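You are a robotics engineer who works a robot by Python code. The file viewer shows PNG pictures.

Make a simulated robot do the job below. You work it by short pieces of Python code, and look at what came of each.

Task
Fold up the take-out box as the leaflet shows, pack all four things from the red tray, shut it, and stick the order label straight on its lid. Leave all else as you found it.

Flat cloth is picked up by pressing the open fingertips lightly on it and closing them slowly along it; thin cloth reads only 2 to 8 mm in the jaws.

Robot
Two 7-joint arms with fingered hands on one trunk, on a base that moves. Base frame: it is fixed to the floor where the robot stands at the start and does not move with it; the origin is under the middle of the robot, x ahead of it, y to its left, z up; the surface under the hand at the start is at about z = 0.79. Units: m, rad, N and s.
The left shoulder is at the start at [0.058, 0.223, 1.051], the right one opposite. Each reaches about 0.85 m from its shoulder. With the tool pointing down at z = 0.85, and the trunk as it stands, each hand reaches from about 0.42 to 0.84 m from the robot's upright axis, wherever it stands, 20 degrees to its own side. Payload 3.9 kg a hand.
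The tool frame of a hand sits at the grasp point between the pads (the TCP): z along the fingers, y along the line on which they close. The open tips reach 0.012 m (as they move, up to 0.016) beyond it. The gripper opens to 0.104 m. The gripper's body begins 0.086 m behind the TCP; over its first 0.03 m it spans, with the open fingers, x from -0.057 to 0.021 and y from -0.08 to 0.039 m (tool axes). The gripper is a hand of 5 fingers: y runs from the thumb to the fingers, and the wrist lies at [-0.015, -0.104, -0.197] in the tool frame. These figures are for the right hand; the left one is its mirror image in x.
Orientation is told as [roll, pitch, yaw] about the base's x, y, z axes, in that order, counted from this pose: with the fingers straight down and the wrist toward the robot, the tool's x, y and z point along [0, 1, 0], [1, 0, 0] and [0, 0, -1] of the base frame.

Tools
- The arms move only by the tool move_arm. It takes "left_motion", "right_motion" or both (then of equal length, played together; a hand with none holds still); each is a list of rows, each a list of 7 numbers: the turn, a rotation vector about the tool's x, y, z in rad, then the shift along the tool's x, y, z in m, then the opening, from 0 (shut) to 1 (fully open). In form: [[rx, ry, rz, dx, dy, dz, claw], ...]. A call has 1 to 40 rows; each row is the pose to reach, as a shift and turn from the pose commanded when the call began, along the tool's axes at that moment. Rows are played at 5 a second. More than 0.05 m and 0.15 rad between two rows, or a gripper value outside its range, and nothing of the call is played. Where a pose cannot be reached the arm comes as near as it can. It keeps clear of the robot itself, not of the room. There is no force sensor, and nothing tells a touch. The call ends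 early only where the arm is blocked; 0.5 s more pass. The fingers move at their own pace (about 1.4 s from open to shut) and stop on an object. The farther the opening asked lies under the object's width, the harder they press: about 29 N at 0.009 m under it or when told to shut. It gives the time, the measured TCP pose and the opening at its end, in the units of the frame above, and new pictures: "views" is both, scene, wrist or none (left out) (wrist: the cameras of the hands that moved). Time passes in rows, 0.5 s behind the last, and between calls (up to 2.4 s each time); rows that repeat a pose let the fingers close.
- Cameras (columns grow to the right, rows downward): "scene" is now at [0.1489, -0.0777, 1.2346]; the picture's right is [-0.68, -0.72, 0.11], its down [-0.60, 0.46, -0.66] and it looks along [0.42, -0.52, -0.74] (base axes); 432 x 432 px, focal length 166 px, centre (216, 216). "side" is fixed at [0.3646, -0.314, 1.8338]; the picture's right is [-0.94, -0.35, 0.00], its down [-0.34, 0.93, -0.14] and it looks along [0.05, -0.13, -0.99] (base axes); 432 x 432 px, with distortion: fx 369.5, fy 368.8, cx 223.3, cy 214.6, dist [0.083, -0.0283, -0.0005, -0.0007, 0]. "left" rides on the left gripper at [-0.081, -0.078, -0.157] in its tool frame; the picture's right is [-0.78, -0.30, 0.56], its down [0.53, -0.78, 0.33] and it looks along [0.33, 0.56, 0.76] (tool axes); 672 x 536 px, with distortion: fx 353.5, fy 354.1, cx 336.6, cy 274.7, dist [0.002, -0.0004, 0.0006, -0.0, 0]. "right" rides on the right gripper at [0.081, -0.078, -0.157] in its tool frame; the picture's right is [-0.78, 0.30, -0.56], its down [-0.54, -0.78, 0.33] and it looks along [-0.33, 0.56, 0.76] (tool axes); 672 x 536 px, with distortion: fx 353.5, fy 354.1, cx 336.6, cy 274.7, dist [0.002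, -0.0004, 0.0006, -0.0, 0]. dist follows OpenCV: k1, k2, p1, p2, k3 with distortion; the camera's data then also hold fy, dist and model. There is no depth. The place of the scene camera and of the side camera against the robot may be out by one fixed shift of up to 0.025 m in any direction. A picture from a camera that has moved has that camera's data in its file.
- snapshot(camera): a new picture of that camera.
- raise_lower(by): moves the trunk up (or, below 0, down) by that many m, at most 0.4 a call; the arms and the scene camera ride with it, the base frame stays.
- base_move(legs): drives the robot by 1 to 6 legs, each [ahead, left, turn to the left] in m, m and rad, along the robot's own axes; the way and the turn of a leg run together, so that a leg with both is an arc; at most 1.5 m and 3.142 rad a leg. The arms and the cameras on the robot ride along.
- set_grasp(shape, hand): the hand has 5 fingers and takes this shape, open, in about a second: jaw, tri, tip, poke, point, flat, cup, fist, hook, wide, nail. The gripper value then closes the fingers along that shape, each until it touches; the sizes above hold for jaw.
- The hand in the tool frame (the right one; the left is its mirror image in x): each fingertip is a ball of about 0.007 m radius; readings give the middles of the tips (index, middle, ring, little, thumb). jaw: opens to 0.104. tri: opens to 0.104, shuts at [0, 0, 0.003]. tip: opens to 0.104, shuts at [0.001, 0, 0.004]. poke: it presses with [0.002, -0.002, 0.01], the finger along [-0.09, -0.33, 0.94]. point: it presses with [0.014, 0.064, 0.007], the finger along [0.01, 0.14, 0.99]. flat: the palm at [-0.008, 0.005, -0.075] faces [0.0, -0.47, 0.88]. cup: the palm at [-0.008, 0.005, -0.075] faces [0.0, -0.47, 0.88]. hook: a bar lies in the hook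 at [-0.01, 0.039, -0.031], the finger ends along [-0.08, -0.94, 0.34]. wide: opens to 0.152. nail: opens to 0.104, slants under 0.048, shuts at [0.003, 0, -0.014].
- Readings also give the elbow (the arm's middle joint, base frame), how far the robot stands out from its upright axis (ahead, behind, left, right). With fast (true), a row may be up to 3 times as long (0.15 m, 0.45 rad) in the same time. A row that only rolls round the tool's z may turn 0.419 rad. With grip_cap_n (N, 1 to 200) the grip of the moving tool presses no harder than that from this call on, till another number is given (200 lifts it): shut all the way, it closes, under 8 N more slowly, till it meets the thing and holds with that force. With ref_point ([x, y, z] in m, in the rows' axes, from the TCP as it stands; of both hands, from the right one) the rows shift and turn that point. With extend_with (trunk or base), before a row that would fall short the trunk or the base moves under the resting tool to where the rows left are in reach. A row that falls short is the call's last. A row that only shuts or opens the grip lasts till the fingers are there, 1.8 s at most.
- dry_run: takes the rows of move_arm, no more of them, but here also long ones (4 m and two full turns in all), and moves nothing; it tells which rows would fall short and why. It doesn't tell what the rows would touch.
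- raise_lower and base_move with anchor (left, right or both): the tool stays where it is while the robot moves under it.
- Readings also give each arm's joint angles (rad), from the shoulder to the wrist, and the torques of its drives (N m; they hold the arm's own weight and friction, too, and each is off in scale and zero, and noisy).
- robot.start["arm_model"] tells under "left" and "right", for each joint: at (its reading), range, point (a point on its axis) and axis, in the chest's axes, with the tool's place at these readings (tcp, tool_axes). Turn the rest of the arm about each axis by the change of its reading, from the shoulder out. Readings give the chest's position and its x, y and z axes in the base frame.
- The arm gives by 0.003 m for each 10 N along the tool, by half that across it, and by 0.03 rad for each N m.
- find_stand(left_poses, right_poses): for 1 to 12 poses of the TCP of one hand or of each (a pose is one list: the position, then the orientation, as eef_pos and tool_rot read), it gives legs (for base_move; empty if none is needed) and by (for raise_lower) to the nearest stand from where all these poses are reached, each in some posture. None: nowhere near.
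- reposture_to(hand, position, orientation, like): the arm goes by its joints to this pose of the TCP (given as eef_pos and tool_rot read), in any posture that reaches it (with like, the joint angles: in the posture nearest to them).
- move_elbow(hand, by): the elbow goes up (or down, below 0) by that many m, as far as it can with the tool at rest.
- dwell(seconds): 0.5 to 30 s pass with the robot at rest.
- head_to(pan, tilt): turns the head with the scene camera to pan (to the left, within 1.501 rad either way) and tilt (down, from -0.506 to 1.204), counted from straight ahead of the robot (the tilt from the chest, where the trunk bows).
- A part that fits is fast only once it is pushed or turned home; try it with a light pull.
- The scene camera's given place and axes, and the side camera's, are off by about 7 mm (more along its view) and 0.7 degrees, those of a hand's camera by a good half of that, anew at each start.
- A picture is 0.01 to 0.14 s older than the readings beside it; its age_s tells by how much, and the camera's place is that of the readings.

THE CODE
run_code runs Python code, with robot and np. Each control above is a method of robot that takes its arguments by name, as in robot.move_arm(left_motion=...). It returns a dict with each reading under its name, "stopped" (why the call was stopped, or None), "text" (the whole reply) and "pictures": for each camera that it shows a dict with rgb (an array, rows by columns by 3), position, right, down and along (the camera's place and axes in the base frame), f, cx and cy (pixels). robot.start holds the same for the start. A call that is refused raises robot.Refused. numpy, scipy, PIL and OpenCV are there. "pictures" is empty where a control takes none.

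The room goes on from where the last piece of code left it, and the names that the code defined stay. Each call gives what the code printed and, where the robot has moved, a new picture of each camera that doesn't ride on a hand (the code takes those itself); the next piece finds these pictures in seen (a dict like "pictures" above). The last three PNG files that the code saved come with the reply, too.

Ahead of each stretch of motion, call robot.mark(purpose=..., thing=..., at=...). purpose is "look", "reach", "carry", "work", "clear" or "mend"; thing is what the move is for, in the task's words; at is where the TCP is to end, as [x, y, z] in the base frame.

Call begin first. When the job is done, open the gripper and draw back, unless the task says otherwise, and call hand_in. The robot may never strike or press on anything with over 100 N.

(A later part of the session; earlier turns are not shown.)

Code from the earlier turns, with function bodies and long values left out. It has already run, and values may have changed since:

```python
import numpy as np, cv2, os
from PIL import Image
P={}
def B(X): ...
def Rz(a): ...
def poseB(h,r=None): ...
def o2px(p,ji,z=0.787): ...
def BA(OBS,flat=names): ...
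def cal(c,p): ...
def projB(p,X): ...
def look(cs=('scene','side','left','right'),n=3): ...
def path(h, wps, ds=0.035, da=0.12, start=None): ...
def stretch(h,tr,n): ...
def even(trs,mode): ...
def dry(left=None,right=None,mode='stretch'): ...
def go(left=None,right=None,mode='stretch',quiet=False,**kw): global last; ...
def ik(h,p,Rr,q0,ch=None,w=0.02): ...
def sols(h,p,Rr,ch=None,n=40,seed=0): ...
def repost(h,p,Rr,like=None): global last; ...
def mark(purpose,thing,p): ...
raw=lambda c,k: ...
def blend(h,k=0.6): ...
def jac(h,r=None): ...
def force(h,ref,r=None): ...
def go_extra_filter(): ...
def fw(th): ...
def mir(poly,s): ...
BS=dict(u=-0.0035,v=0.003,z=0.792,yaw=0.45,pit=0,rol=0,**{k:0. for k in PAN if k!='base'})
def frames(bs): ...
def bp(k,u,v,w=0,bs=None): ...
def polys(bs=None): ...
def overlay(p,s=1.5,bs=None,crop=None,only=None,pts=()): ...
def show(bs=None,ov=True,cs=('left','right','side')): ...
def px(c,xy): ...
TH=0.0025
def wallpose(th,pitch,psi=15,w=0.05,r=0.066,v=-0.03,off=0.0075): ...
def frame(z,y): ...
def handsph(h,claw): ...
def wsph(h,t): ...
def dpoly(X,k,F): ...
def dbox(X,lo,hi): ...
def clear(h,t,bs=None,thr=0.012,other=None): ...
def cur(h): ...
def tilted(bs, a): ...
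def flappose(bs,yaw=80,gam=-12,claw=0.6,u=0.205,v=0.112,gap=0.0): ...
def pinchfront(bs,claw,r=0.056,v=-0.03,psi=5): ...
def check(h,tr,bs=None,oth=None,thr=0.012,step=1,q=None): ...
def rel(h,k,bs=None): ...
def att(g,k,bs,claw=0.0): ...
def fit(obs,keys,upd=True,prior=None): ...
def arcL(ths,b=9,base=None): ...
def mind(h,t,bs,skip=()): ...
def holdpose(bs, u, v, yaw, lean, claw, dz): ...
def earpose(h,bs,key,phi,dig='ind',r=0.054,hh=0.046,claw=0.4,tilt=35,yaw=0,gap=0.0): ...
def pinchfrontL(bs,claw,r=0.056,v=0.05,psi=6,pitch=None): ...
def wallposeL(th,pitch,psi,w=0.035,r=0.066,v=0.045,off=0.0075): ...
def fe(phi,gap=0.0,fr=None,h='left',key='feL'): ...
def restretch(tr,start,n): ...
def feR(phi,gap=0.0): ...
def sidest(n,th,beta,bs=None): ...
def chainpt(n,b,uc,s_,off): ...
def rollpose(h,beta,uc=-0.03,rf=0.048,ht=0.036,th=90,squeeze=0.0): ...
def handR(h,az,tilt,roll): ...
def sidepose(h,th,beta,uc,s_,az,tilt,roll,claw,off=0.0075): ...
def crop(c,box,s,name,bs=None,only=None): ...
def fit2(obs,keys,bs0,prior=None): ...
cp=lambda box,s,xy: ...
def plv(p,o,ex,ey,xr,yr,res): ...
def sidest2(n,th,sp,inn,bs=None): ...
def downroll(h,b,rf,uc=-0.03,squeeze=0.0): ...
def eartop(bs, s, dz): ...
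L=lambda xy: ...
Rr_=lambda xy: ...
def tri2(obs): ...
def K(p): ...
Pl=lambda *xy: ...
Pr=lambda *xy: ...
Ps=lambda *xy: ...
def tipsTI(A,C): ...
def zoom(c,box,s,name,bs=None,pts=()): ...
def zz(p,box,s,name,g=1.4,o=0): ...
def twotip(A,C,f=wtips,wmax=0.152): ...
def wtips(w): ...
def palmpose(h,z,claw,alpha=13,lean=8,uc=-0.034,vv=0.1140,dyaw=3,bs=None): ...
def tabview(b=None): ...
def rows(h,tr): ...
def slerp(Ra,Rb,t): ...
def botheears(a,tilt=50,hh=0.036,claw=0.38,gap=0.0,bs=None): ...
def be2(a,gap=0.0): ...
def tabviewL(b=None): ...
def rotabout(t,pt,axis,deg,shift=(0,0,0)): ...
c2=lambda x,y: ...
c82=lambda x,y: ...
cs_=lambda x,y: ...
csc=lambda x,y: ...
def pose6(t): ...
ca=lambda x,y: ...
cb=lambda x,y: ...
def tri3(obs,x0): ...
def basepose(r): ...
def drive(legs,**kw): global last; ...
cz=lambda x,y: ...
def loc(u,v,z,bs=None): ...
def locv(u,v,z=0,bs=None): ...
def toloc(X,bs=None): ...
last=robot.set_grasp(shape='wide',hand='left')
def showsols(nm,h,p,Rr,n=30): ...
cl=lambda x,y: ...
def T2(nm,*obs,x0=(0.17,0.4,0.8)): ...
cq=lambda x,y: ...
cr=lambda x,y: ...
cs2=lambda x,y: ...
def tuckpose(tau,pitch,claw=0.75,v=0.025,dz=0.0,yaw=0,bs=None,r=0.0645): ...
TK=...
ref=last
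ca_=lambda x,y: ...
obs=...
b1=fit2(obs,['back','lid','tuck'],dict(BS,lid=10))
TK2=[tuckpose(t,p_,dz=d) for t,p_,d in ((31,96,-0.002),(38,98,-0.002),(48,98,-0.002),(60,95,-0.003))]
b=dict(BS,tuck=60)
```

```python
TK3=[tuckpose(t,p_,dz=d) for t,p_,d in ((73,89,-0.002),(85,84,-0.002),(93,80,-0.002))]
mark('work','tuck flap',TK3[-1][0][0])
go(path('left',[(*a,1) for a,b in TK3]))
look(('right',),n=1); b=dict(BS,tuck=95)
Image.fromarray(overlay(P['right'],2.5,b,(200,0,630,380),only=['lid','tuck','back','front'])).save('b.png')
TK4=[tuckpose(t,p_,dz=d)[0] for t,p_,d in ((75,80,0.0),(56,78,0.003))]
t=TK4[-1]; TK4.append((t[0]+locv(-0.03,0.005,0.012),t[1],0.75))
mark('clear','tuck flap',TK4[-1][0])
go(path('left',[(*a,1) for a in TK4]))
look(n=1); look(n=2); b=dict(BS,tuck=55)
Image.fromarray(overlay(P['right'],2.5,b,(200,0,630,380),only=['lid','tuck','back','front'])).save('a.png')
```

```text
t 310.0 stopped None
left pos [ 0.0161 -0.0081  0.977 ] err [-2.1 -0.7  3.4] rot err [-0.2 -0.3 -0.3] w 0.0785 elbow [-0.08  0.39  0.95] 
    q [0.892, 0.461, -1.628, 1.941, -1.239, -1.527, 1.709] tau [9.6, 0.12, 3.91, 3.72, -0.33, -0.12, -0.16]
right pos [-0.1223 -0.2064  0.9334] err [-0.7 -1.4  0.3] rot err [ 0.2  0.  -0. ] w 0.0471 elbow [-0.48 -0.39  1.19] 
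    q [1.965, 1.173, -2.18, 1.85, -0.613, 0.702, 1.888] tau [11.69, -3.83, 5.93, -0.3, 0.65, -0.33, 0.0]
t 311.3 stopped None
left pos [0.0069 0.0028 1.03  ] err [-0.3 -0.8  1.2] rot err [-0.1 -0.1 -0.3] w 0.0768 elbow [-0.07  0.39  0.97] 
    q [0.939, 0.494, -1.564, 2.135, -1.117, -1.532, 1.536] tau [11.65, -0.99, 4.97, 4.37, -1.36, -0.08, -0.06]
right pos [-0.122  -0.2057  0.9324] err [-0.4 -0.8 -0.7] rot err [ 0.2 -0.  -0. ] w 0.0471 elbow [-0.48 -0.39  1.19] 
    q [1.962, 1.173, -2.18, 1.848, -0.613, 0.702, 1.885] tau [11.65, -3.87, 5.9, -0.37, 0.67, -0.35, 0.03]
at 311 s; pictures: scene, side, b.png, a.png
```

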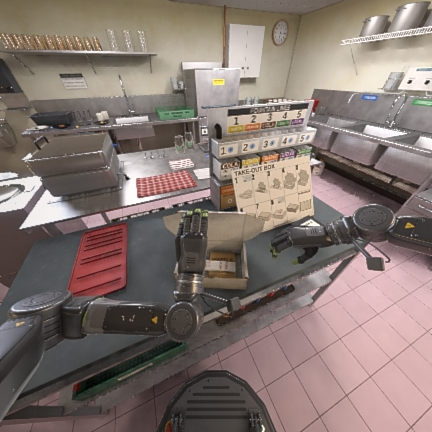

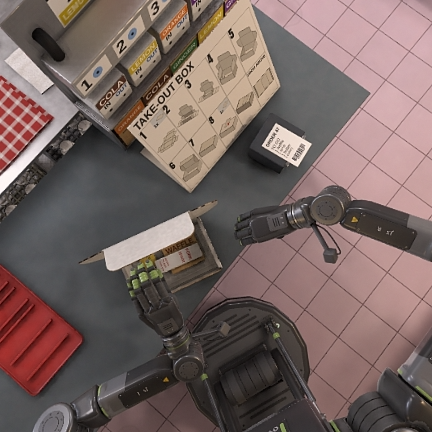

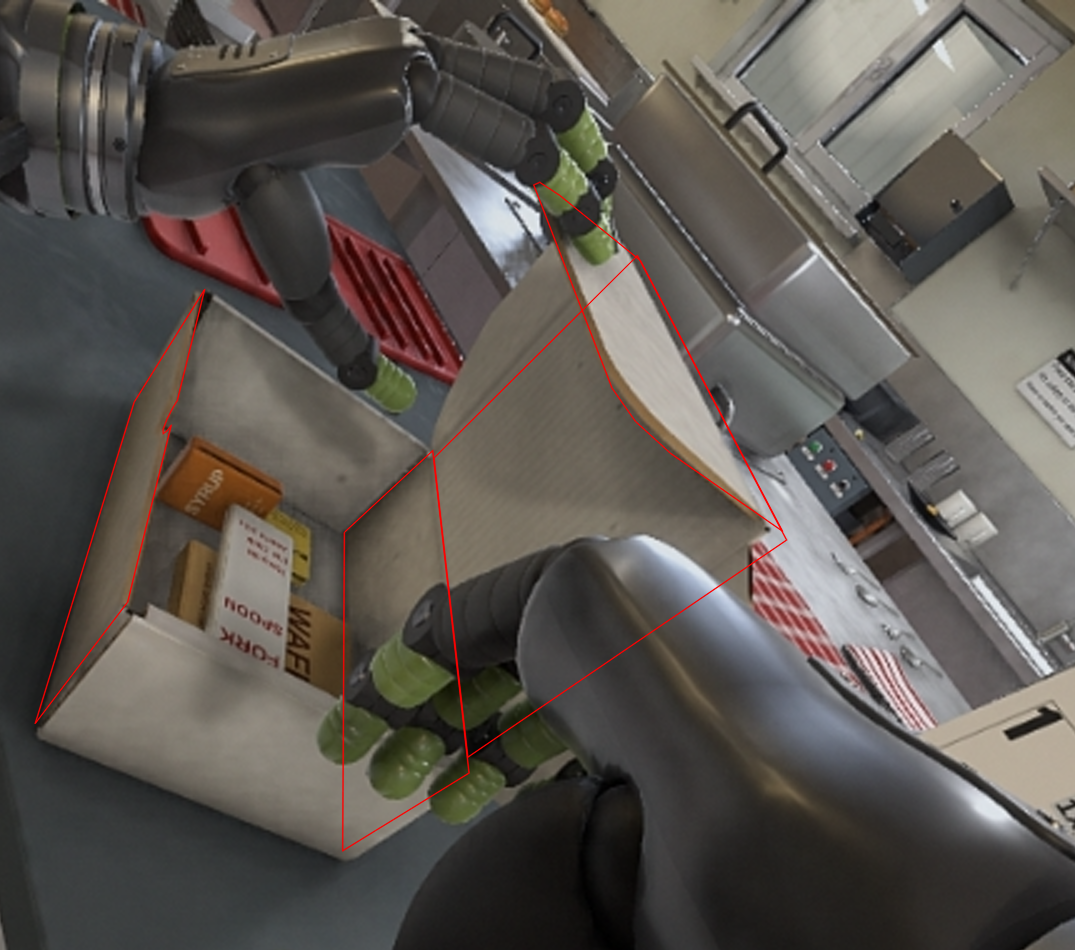

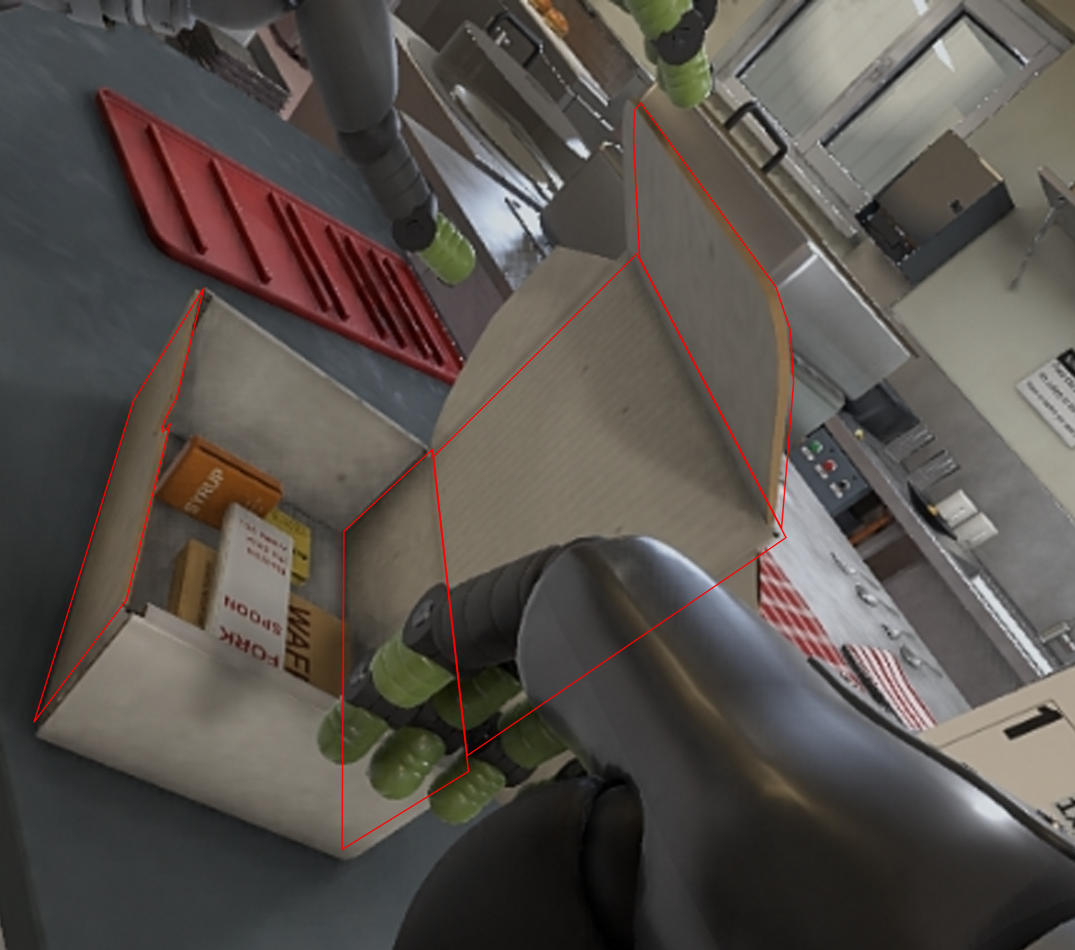

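```python
BS.update(tuck=53,lid=4)
CL=0.7
def flapsq(h,th,a,tilt=0,phi=0,mode='edge',hh=0.104,r=0.047,push=0.003,claw=CL,bs=None,roll=0):
    n='L' if h=='left' else 'R'; sg=1 if n=='L' else -1; b=dict(bs or BS); b['lid']=b['lid']+phi; b['flL']=b['flR']=th
    Rr=Rz(b['yaw'])@handR(h,a,tilt,roll)
    if mode=='edge': X=bp('fl'+n,0.1525+hh,sg*0.1755,-TH/2,b); t=np.array([-sg*0.006,0.0415,-0.02])
    else: X=bp('fl'+n,0.1525+hh,sg*(0.1065+r),-TH-0.007,b); t=np.array([-sg*0.006,0.052*claw+0.007,0.0035])
    return (X+locv(0,-sg*push,0,b)-Rr@t,Rr,claw),b
KF=[dict(th=0,a=22,push=0.0),dict(th=9,a=15,push=0.003),dict(th=18,a=10,push=0.004),dict(th=32,a=11,push=0.004),dict(th=46,a=15,push=0.004),
    dict(th=58,a=21,mode='ball'),dict(th=70,a=29,mode='ball'),dict(th=82,a=39,tilt=4,mode='ball'),dict(th=92,a=50,tilt=10,mode='ball',push=0.002)]
KD=[dict(th=92,a=a,tilt=t,phi=ph,mode='ball',push=0.002) for a,t,ph in ((62,18,5),(74,26,13),(84,34,23),(90,42,34),(92,49,45),(92,54,54))]
FS={h:[flapsq(h,**k) for k in KF+KD] for h in ('left','right')}
pre={h:flapsq(h,0,24,push=-0.012)[0] for h in FS}
p,Rr,c=cur('left'); t0=pre['left']
wL=path('left',[(p+locv(-0.025,0.04,-0.01),slerp(Rr,t0[1],0.35),CL),(t0[0]+locv(-0.055,0.012,0.008),slerp(Rr,t0[1],0.85),CL),(t0[0]+locv(-0.02,0.004,0),t0[1],CL),t0],ds=0.04,da=0.14)
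p,Rr,c=cur('right'); t0=pre['right']
wR=path('right',[(p+locv(0.01,0.025,0.03),slerp(Rr,t0[1],0.45),0.6),(t0[0]+locv(-0.055,-0.014,0.0),slerp(Rr,t0[1],0.9),CL),(t0[0]+locv(-0.02,-0.004,0),t0[1],CL),t0],ds=0.04,da=0.14)
trs,n=even({'left':wL,'right':wR},'stretch'); print(n)
for h,o in (('left','right'),('right','left')):
    print(h,'way'); check(h,trs[h],BS,trs[o],0.012)
    q=np.array(last[h+'_joint angles'])
    for t in trs[h]: q,_,_=ik(h,t[0],t[1],q)
    print(h,'fold'); check(h,[a for a,b in FS[h]],[b for a,b in FS[h]],[a for a,b in FS[o]],0.008,q=q)
full={h:trs[h]+[a for a,b in FS[h]] for h in FS}
r=dry(full['left'],full['right'])
```

```text
21
left way
  17 [0.114 0.096 0.972]  flL:indT 9,midT 10
  18 [0.122 0.089 0.969]  flL:indT 2,midT 2,ringT 5
  19 [0.132 0.082 0.968]  flL:ringT 3,indT 4,midT 4,ind2 9
  20 [0.142 0.074 0.968]  lid:thT 6; flL:thT 8,litT 9,ringT 9,ring2 10
  q end [ 0.62  0.62 -1.03  1.95 -0.72 -1.22  3.  ]
left fold
  0 [0.138 0.063 0.968]  lid:thT 3; flL:ind2 0,litT 1,mid2 1,ring2 1
  1 [0.132 0.063 0.968]  lid:thT 3; flL:ind2 -3,mid2 -2,ring2 -2,litT -1
  2 [0.125 0.063 0.968]  lid:thT 5; flL:ind2 -4,mid2 -3,ring2 -3,litT -2; other:wrist 8
  3 [0.107 0.064 0.968]  flL:ind2 -4,litT -3,mid2 -3,ring2 -2; other:wrist 1
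  4 [0.088 0.061 0.968]  flL:ind2 -5,litT -5,mid2 -3,ring2 -3
  5 [0.072 0.059 0.968]  flL:litT -4,indT -3,midT -3,ringT -3
  6 [0.06  0.059 0.968]  flL:indT -3,midT -3,ringT -3,litT 2
  7 [0.048 0.06  0.968]  flL:indT -3,midT -3,ringT 0,ind2 8
  8 [0.041 0.063 0.968]  flL:indT -2,midT 0,ringT 5
  9 [0.033 0.077 0.964]  flL:indT -2,midT 2
  10 [0.023 0.092 0.956]  flL:indT -2,midT 5
  11 [0.013 0.106 0.943]  flL:indT -2,midT 7
  12 [0.004 0.116 0.927]  flL:indT -2,ind2 7
  13 [-0.004  0.121  0.908]  flL:indT -2,ind2 6
  14 [-0.008  0.123  0.891]  soL:midT 5; spL:midT 5; flL:indT -2,ind2 5
  q end [ 1.75  1.12 -2.15  2.21  0.62 -0.43  1.78]
right way
  18 [-0.019 -0.172  0.968]  flR:indT 8,midT 9
  19 [-0.001 -0.175  0.968]  flR:indT 1,midT 1,ringT 2,mid2 12
  20 [ 0.019 -0.18   0.968]  lid:thT 6; flR:thT 8,litT 9,ringT 9,ring2 10
  q end [ 0.8   0.6  -1.3   1.97  2.45  1.55 -0.04]
right fold
  0 [ 0.025 -0.17   0.968]  lid:thT 3; flR:ind2 0,litT 1,mid2 1,ring2 1
  1 [ 0.022 -0.165  0.968]  lid:thT 3; flR:ind2 -3,mid2 -2,ring2 -2,litT -1
  2 [ 0.017 -0.16   0.968]  lid:thT 5; flR:ind2 -4,mid2 -3,ring2 -3,litT -2; other:wrist 8
  3 [ 0.006 -0.147  0.968]  flR:ind2 -4,litT -3,mid2 -3,ring2 -2; other:wrist 1
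  4 [-0.004 -0.13   0.968]  flR:ind2 -5,litT -5,mid2 -3,ring2 -3
  5 [-0.012 -0.116  0.968]  flR:litT -4,indT -3,midT -3,ringT -3
  6 [-0.02  -0.106  0.968]  flR:indT -3,midT -3,ringT -3,litT 2
  7 [-0.028 -0.098  0.968]  flR:indT -3,midT -3,ringT 0,ind2 8
  8 [-0.035 -0.094  0.968]  flR:indT -2,midT 0,ringT 5
  9 [-0.051 -0.096  0.964]  flR:indT -2,midT 2
  10 [-0.069 -0.098  0.956]  flR:indT -2,midT 5
  11 [-0.086 -0.099  0.943]  flR:indT -2,midT 7
  12 [-0.099 -0.098  0.927] IK 0.002 flR:indT -2,ind2 7
  13 [-0.108 -0.095  0.908] IK 0.006 flR:indT -2,ind2 6
  14 [-0.112 -0.093  0.891] IK 0.008 soR:midT 3; spR:midT 2; inR:midT 8; flR:indT -2,ind2 5
  q end [ 1.95  0.92 -2.57  2.31  2.86  0.61 -0.31]
36 rows: right hand would fall short: row 34, 35, 36 (row 34: joint 3, 5 at its end (1 is at the shoulder); short by 0.008 m and 0.07 rad; another posture of the arm reaches the last pose; with extend_with the robot looks for a place from which the rows are in reach)
left fingertips at the last pose, as now bent (base frame): [[0.554, -0.169, 0.891], [0.564, -0.159, 0.881], [0.576, -0.149, 0.875], [0.591, -0.135, 0.877], [0.495, -0.097, 0.889]]
right fingertips at the last pose, as now bent (base frame): [[0.383, -0.316, 0.891], [0.373, -0.326, 0.881], [0.363, -0.337, 0.875], [0.351, -0.353, 0.876], [0.334, -0.277, 0.889]]
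at 311 s; pictures: scene, side
```

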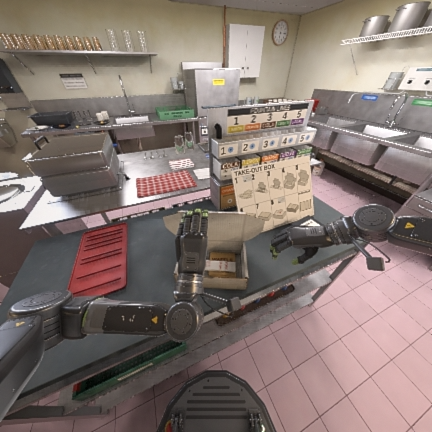

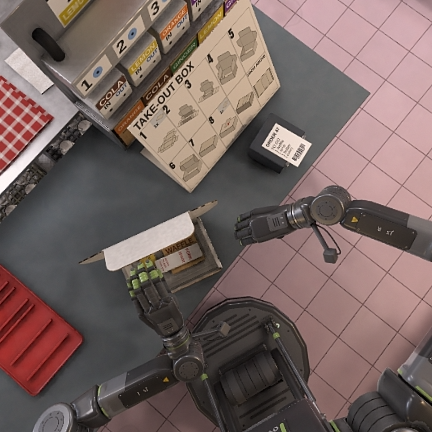

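```python
KF=[dict(th=0,a=22,push=0.0),dict(th=9,a=15,push=0.003),dict(th=18,a=11,push=0.004),dict(th=32,a=13,push=0.004),dict(th=46,a=16,push=0.004),
    dict(th=58,a=21,mode='ball'),dict(th=70,a=29,mode='ball'),dict(th=82,a=39,tilt=4,mode='ball'),dict(th=92,a=50,tilt=10,mode='ball',push=0.002)]
PH=(5,13,23,34,45,54)
KD={'left':[dict(th=92,a=a,tilt=t,phi=ph,mode='ball',push=0.002) for (a,t),ph in zip(((62,18),(74,26),(84,34),(90,42),(92,49),(92,54)),PH)],
    'right':[dict(th=92,a=a,tilt=t,roll=ro,phi=ph,mode='ball',push=0.002) for (a,t,ro),ph in zip(((60,14,12),(69,19,26),(76,24,41),(79,28,56),(80,32,71),(80,34,85)),PH)]}
FS={h:[flapsq(h,**k) for k in KF+KD[h]] for h in ('left','right')}
pre={h:flapsq(h,0,24,push=-0.014)[0] for h in FS}
p,Rr,c=cur('left'); t0=pre['left']
wL=path('left',[(p+locv(-0.025,0.04,-0.01),slerp(Rr,t0[1],0.35),CL),(t0[0]+locv(-0.055,0.014,0.008),slerp(Rr,t0[1],0.85),CL),(t0[0]+locv(-0.02,0.010,0),t0[1],CL),t0],ds=0.04,da=0.145)
p,Rr,c=cur('right'); t0=pre['right']
wR=path('right',[(p+locv(0.01,0.025,0.03),slerp(Rr,t0[1],0.45),0.6),(t0[0]+locv(-0.055,-0.016,0.0),slerp(Rr,t0[1],0.9),CL),(t0[0]+locv(-0.02,-0.010,0),t0[1],CL),t0],ds=0.04,da=0.145)
trs,n=even({'left':wL,'right':wR},'stretch'); print(n)
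for h,o in (('left','right'),('right','left')):
    print(h,'way'); check(h,trs[h],BS,trs[o],0.012)
q=np.array([0.8,0.6,-1.3,1.97,2.45,1.55,-0.04])
check('right',[a for a,b in FS['right']],[b for a,b in FS['right']],[a for a,b in FS['left']],0.008,q=q)
full={h:trs[h]+[a for a,b in FS[h]] for h in FS}
r=dry(full['left'],full['right'])
```

```text
19
left way
  16 [0.124 0.097 0.97 ]  flL:indT 10,midT 10
  17 [0.133 0.088 0.968]  flL:indT 8,midT 8,ringT 8
  18 [0.143 0.076 0.968]  lid:thT 6; flL:thT 7,litT 11,ringT 11,ring2 12
  q end [ 0.61  0.62 -1.01  1.96 -0.72 -1.21  3.  ]
right way
  17 [-0.004 -0.182  0.968]  flR:indT 9,midT 9,ringT 10
  18 [ 0.018 -0.182  0.968]  lid:thT 6; flR:thT 7,litT 11,ringT 11,ring2 12
  q end [ 0.82  0.61 -1.31  1.98  2.46  1.56 -0.03]
  0 [ 0.025 -0.17   0.968]  lid:thT 3; flR:ind2 0,litT 1,mid2 1,ring2 1
  1 [ 0.022 -0.165  0.968]  lid:thT 3; flR:ind2 -3,mid2 -2,ring2 -2,litT -1
  2 [ 0.017 -0.16   0.968]  lid:thT 7; flR:ind2 -4,mid2 -3,ring2 -3,litT -2
  3 [ 0.004 -0.146  0.968]  flR:ind2 -4,litT -4,mid2 -3,ring2 -3
  4 [-0.005 -0.129  0.968]  flR:ind2 -5,litT -5,mid2 -4,ring2 -3
  5 [-0.012 -0.116  0.968]  flR:litT -4,indT -3,midT -3,ringT -3
  6 [-0.02  -0.106  0.968]  flR:indT -3,midT -3,ringT -3,litT 2
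  7 [-0.028 -0.098  0.968]  flR:indT -3,midT -3,ringT 0,ind2 8
  8 [-0.035 -0.094  0.968]  flR:indT -2,midT 0,ringT 5
  9 [-0.05  -0.098  0.955]  flR:indT -2,midT 3
  10 [-0.066 -0.104  0.938]  flR:indT -2,midT 5
  11 [-0.078 -0.111  0.918]  flR:indT -2,midT 5
  12 [-0.086 -0.116  0.896]  flR:indT -2,midT 4,ind2 7
  13 [-0.088 -0.123  0.874]  flR:indT -2,midT 3,ind2 6
  14 [-0.084 -0.128  0.857]  flR:indT -2,midT 1,ind2 5,ringT 7
  q end [ 1.26  0.99 -1.98  1.59  0.59  0.9   0.6 ]
34 rows: every row is in reach
left fingertips at the last pose, as now bent (base frame): [[0.554, -0.169, 0.891], [0.564, -0.159, 0.881], [0.576, -0.149, 0.875], [0.591, -0.135, 0.877], [0.495, -0.097, 0.889]]
right fingertips at the last pose, as now bent (base frame): [[0.386, -0.328, 0.88], [0.395, -0.342, 0.879], [0.401, -0.358, 0.881], [0.402, -0.376, 0.888], [0.357, -0.349, 0.829]]
at 311 s; pictures: scene, side
```

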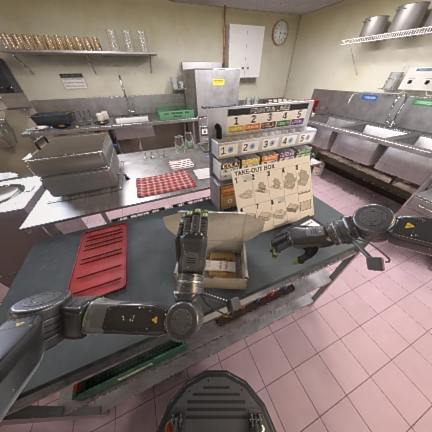

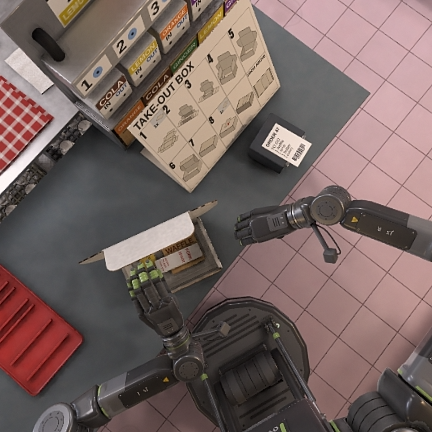

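```python
mark('reach','side flaps of the lid',pre['left'][0])
go(trs['left'],trs['right'],grip_cap_n=200)
look(n=1); look(n=3); show(BS)
```

```text
t 315.5 stopped None
left pos [0.1437 0.0768 0.968 ] err [ 1.   0.5 -0.4] rot err [-0.1  0.  -0.2] w 0.0721 elbow [-0.15  0.45  0.9 ] 
    q [0.49, 0.543, -0.841, 1.957, -0.754, -1.112, 2.885] tau [11.04, 1.6, 4.09, 6.12, -1.33, 0.11, -0.23]
right pos [ 0.0164 -0.1823  0.9685] err [-1.5 -0.2  0.1] rot err [ 0.  -0.2 -0.2] w 0.0706 elbow [-0.39 -0.28  0.93] 
    q [0.73, 0.586, -1.203, 1.979, 2.409, 1.51, -0.091] tau [11.83, 3.43, 4.55, 2.79, -1.19, -0.06, -0.08]
at 316 s; pictures: scene, side, a.png, b.png, c.png
```

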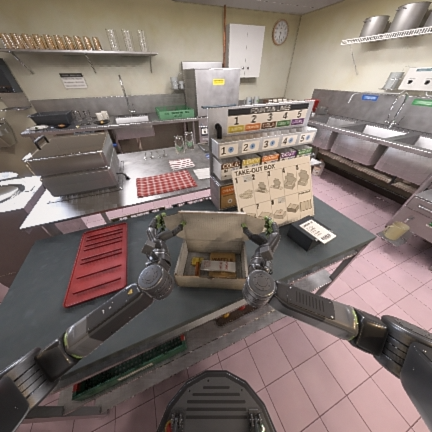

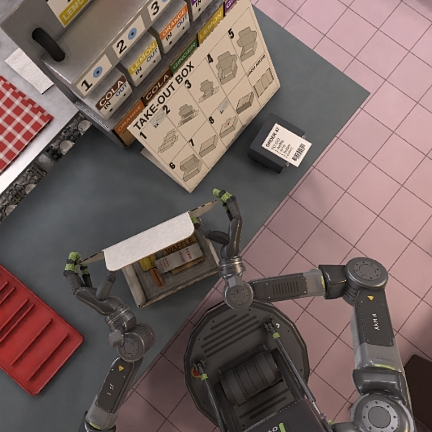

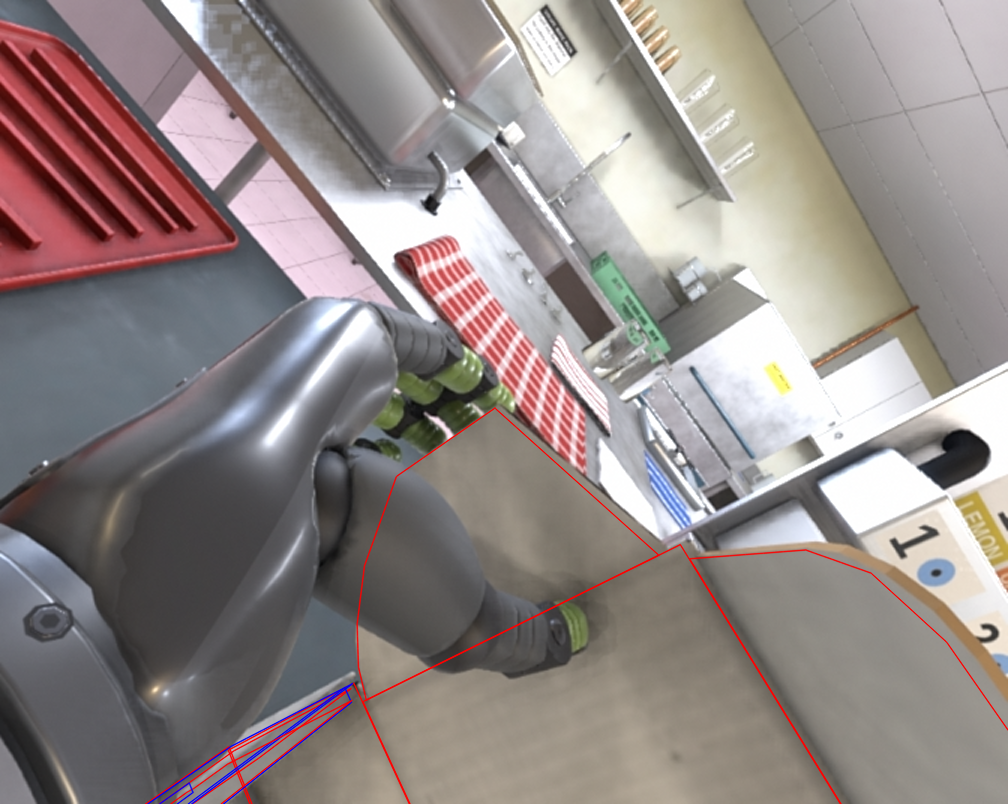

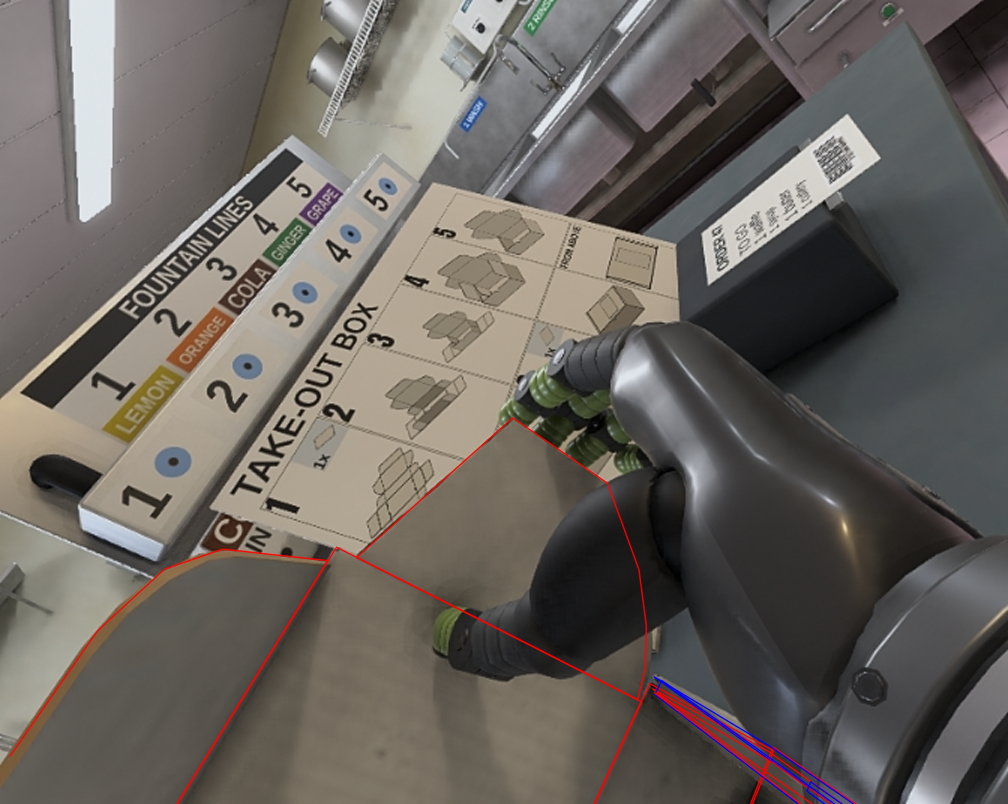

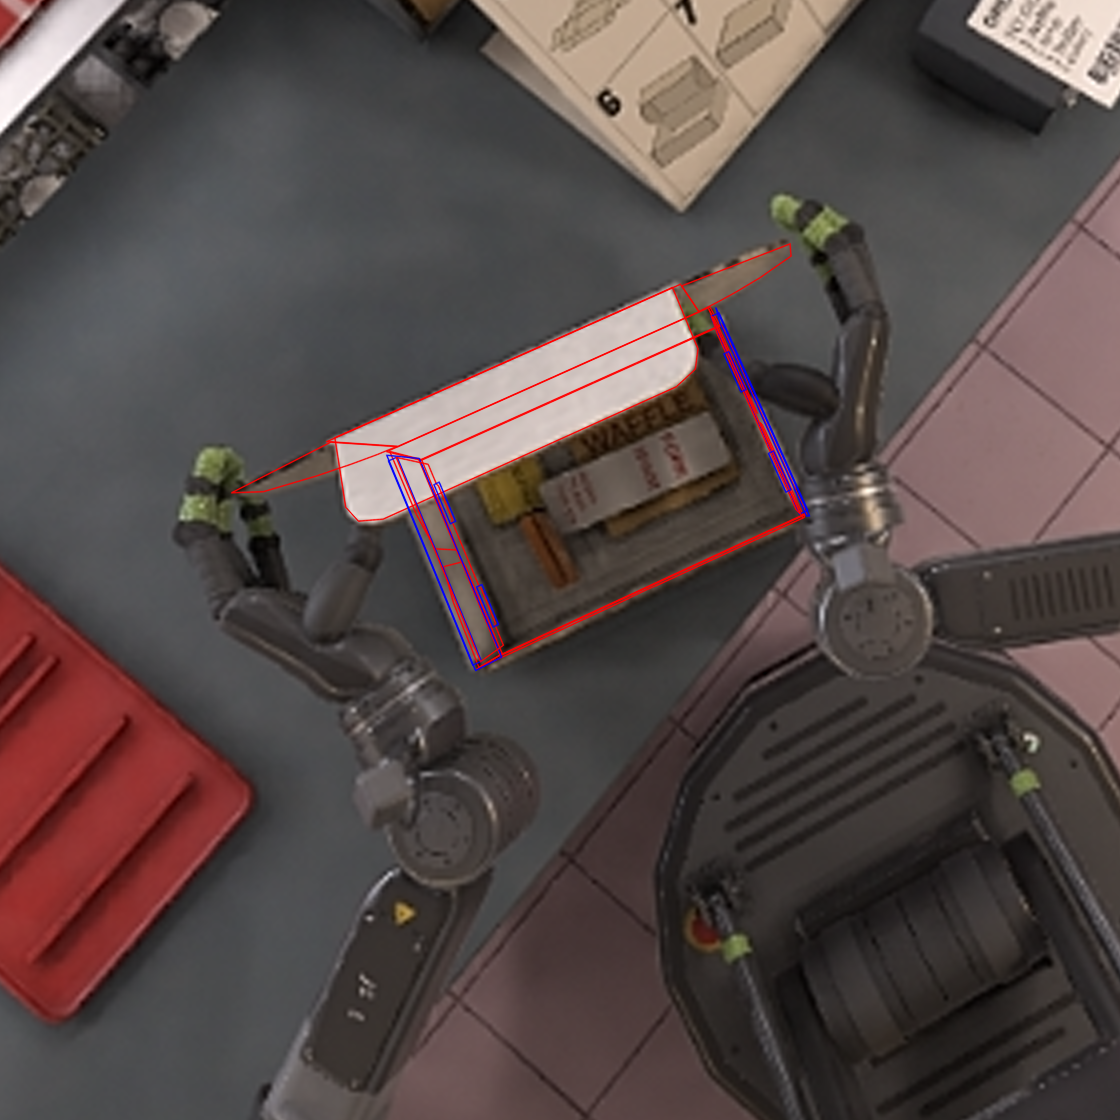

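```python
P['RL']=P['right']; ref=last
def seg(i,j): return {h:path(h,[(*a,1) for a,b in FS[h][i:j]]) for h in FS}
s=seg(0,4)
mark('work','side flaps of the lid',FS['left'][8][0][0])
go(s['left'],s['right'])
print(np.round(force('left',ref)@Rz(BS['yaw']),1),np.round(force('right',ref)@Rz(BS['yaw']),1))
look(n=1); look(n=2); show(FS['left'][3][1])
```

```text
t 316.9 stopped None
left pos [0.1058 0.0664 0.9691] err [-0.   2.3  1.3] rot err [0.3 0.2 0.4] w 0.0723 elbow [-0.2   0.38  0.85] 
    q [0.372, 0.281, -0.784, 1.967, -0.995, -1.3, 2.726] tau [9.36, -2.39, 0.73, 6.37, -1.02, 1.24, -0.21]
right pos [ 0.0028 -0.1478  0.9691] err [-1.7 -2.2  1.3] rot err [-0.1 -0.1 -0.6] w 0.0706 elbow [-0.36 -0.22  0.9 ] 
    q [0.658, 0.361, -1.168, 1.92, 2.239, 1.752, -0.227] tau [11.49, -3.63, 2.3, 2.81, -0.71, -1.58, -0.14]
[-3.1 -6.6 -0.6] [ 0.1  8.  -0.9]
at 317 s; pictures: scene, side, a.png, b.png, c.png
```

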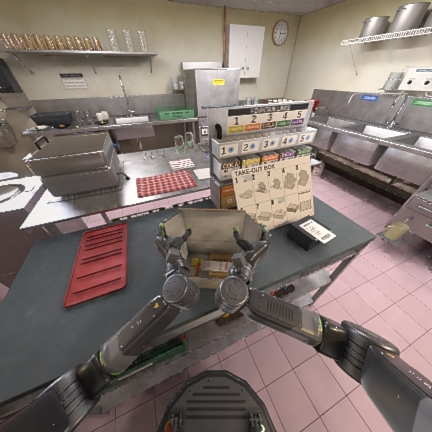

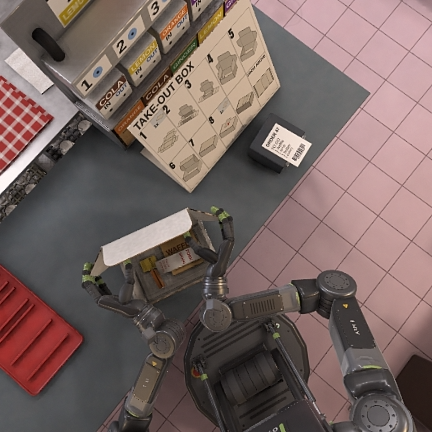

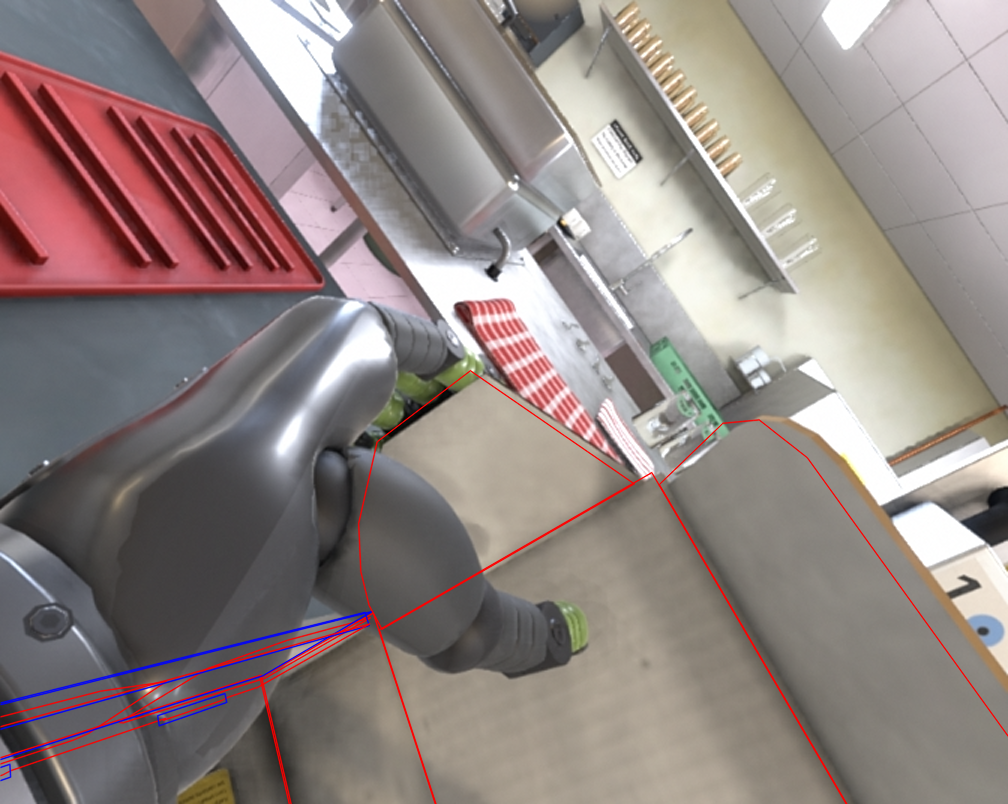

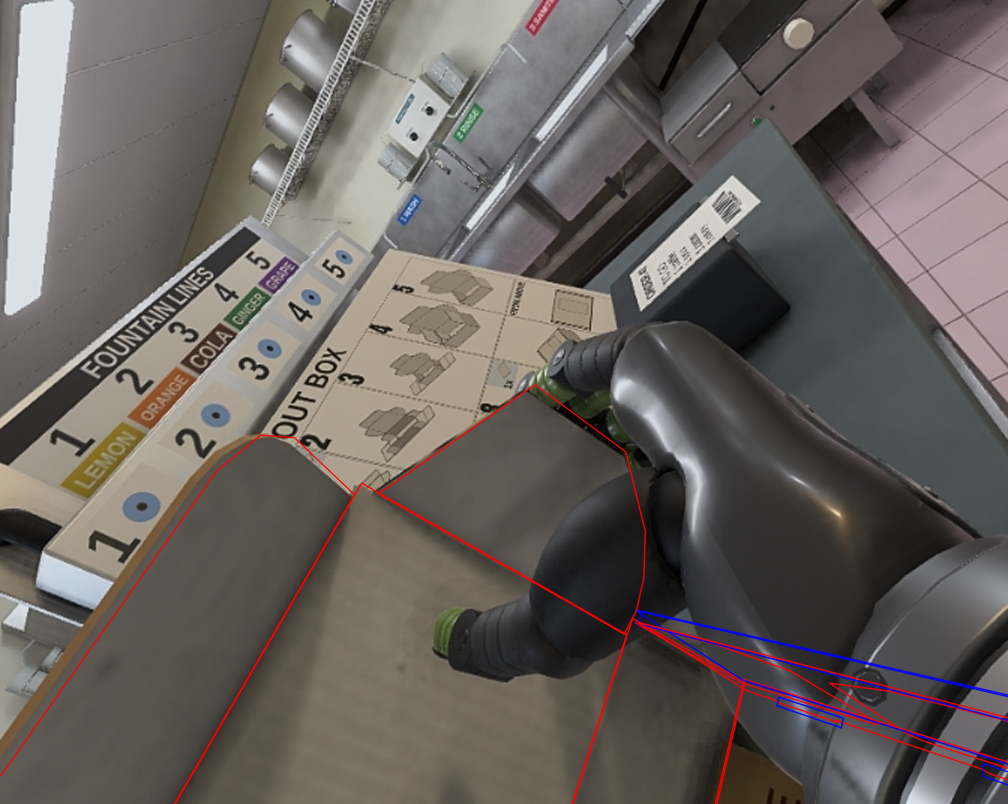

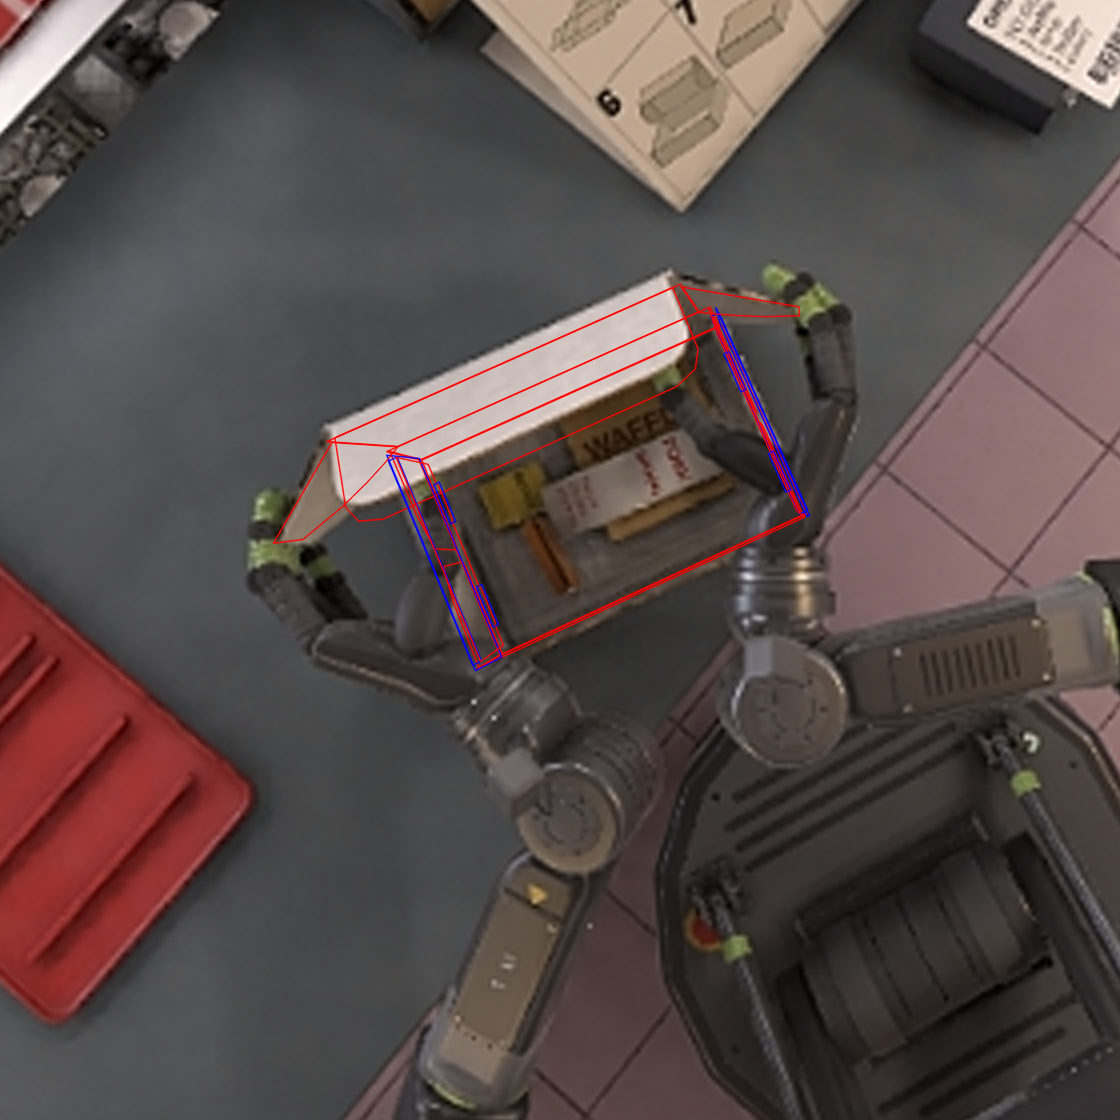

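```python
s=seg(4,7)
mark('work','side flaps of the lid',FS['left'][8][0][0])
go(s['left'],s['right'])
print(np.round(force('left',ref)@Rz(BS['yaw']),1),np.round(force('right',ref)@Rz(BS['yaw']),1))
look(n=1); look(n=2); show(FS['left'][6][1])
```

```text
t 318.4 stopped None
left pos [0.06   0.0602 0.968 ] err [0.5 1.2 0.2] rot err [-0.  -0.   0.1] w 0.0722 elbow [-0.21  0.44  0.86] 
    q [0.286, 0.457, -0.805, 2.143, -0.86, -1.096, 2.74] tau [7.84, 0.28, 2.27, 7.06, -1.1, 1.08, -0.19]
right pos [-0.0212 -0.1066  0.9671] err [-1.  -0.4 -0.7] rot err [ 0.3 -0.2 -0.1] w 0.0719 elbow [-0.4  -0.25  0.91] 
    q [0.607, 0.503, -1.23, 2.117, 2.276, 1.566, -0.204] tau [10.31, 0.35, 2.96, 3.35, -1.18, -1.3, -0.04]
[-5.1 -3.9 -0.5] [-1.6  5.3  0.3]
at 318 s; pictures: scene, side, a.png, b.png, c.png
```

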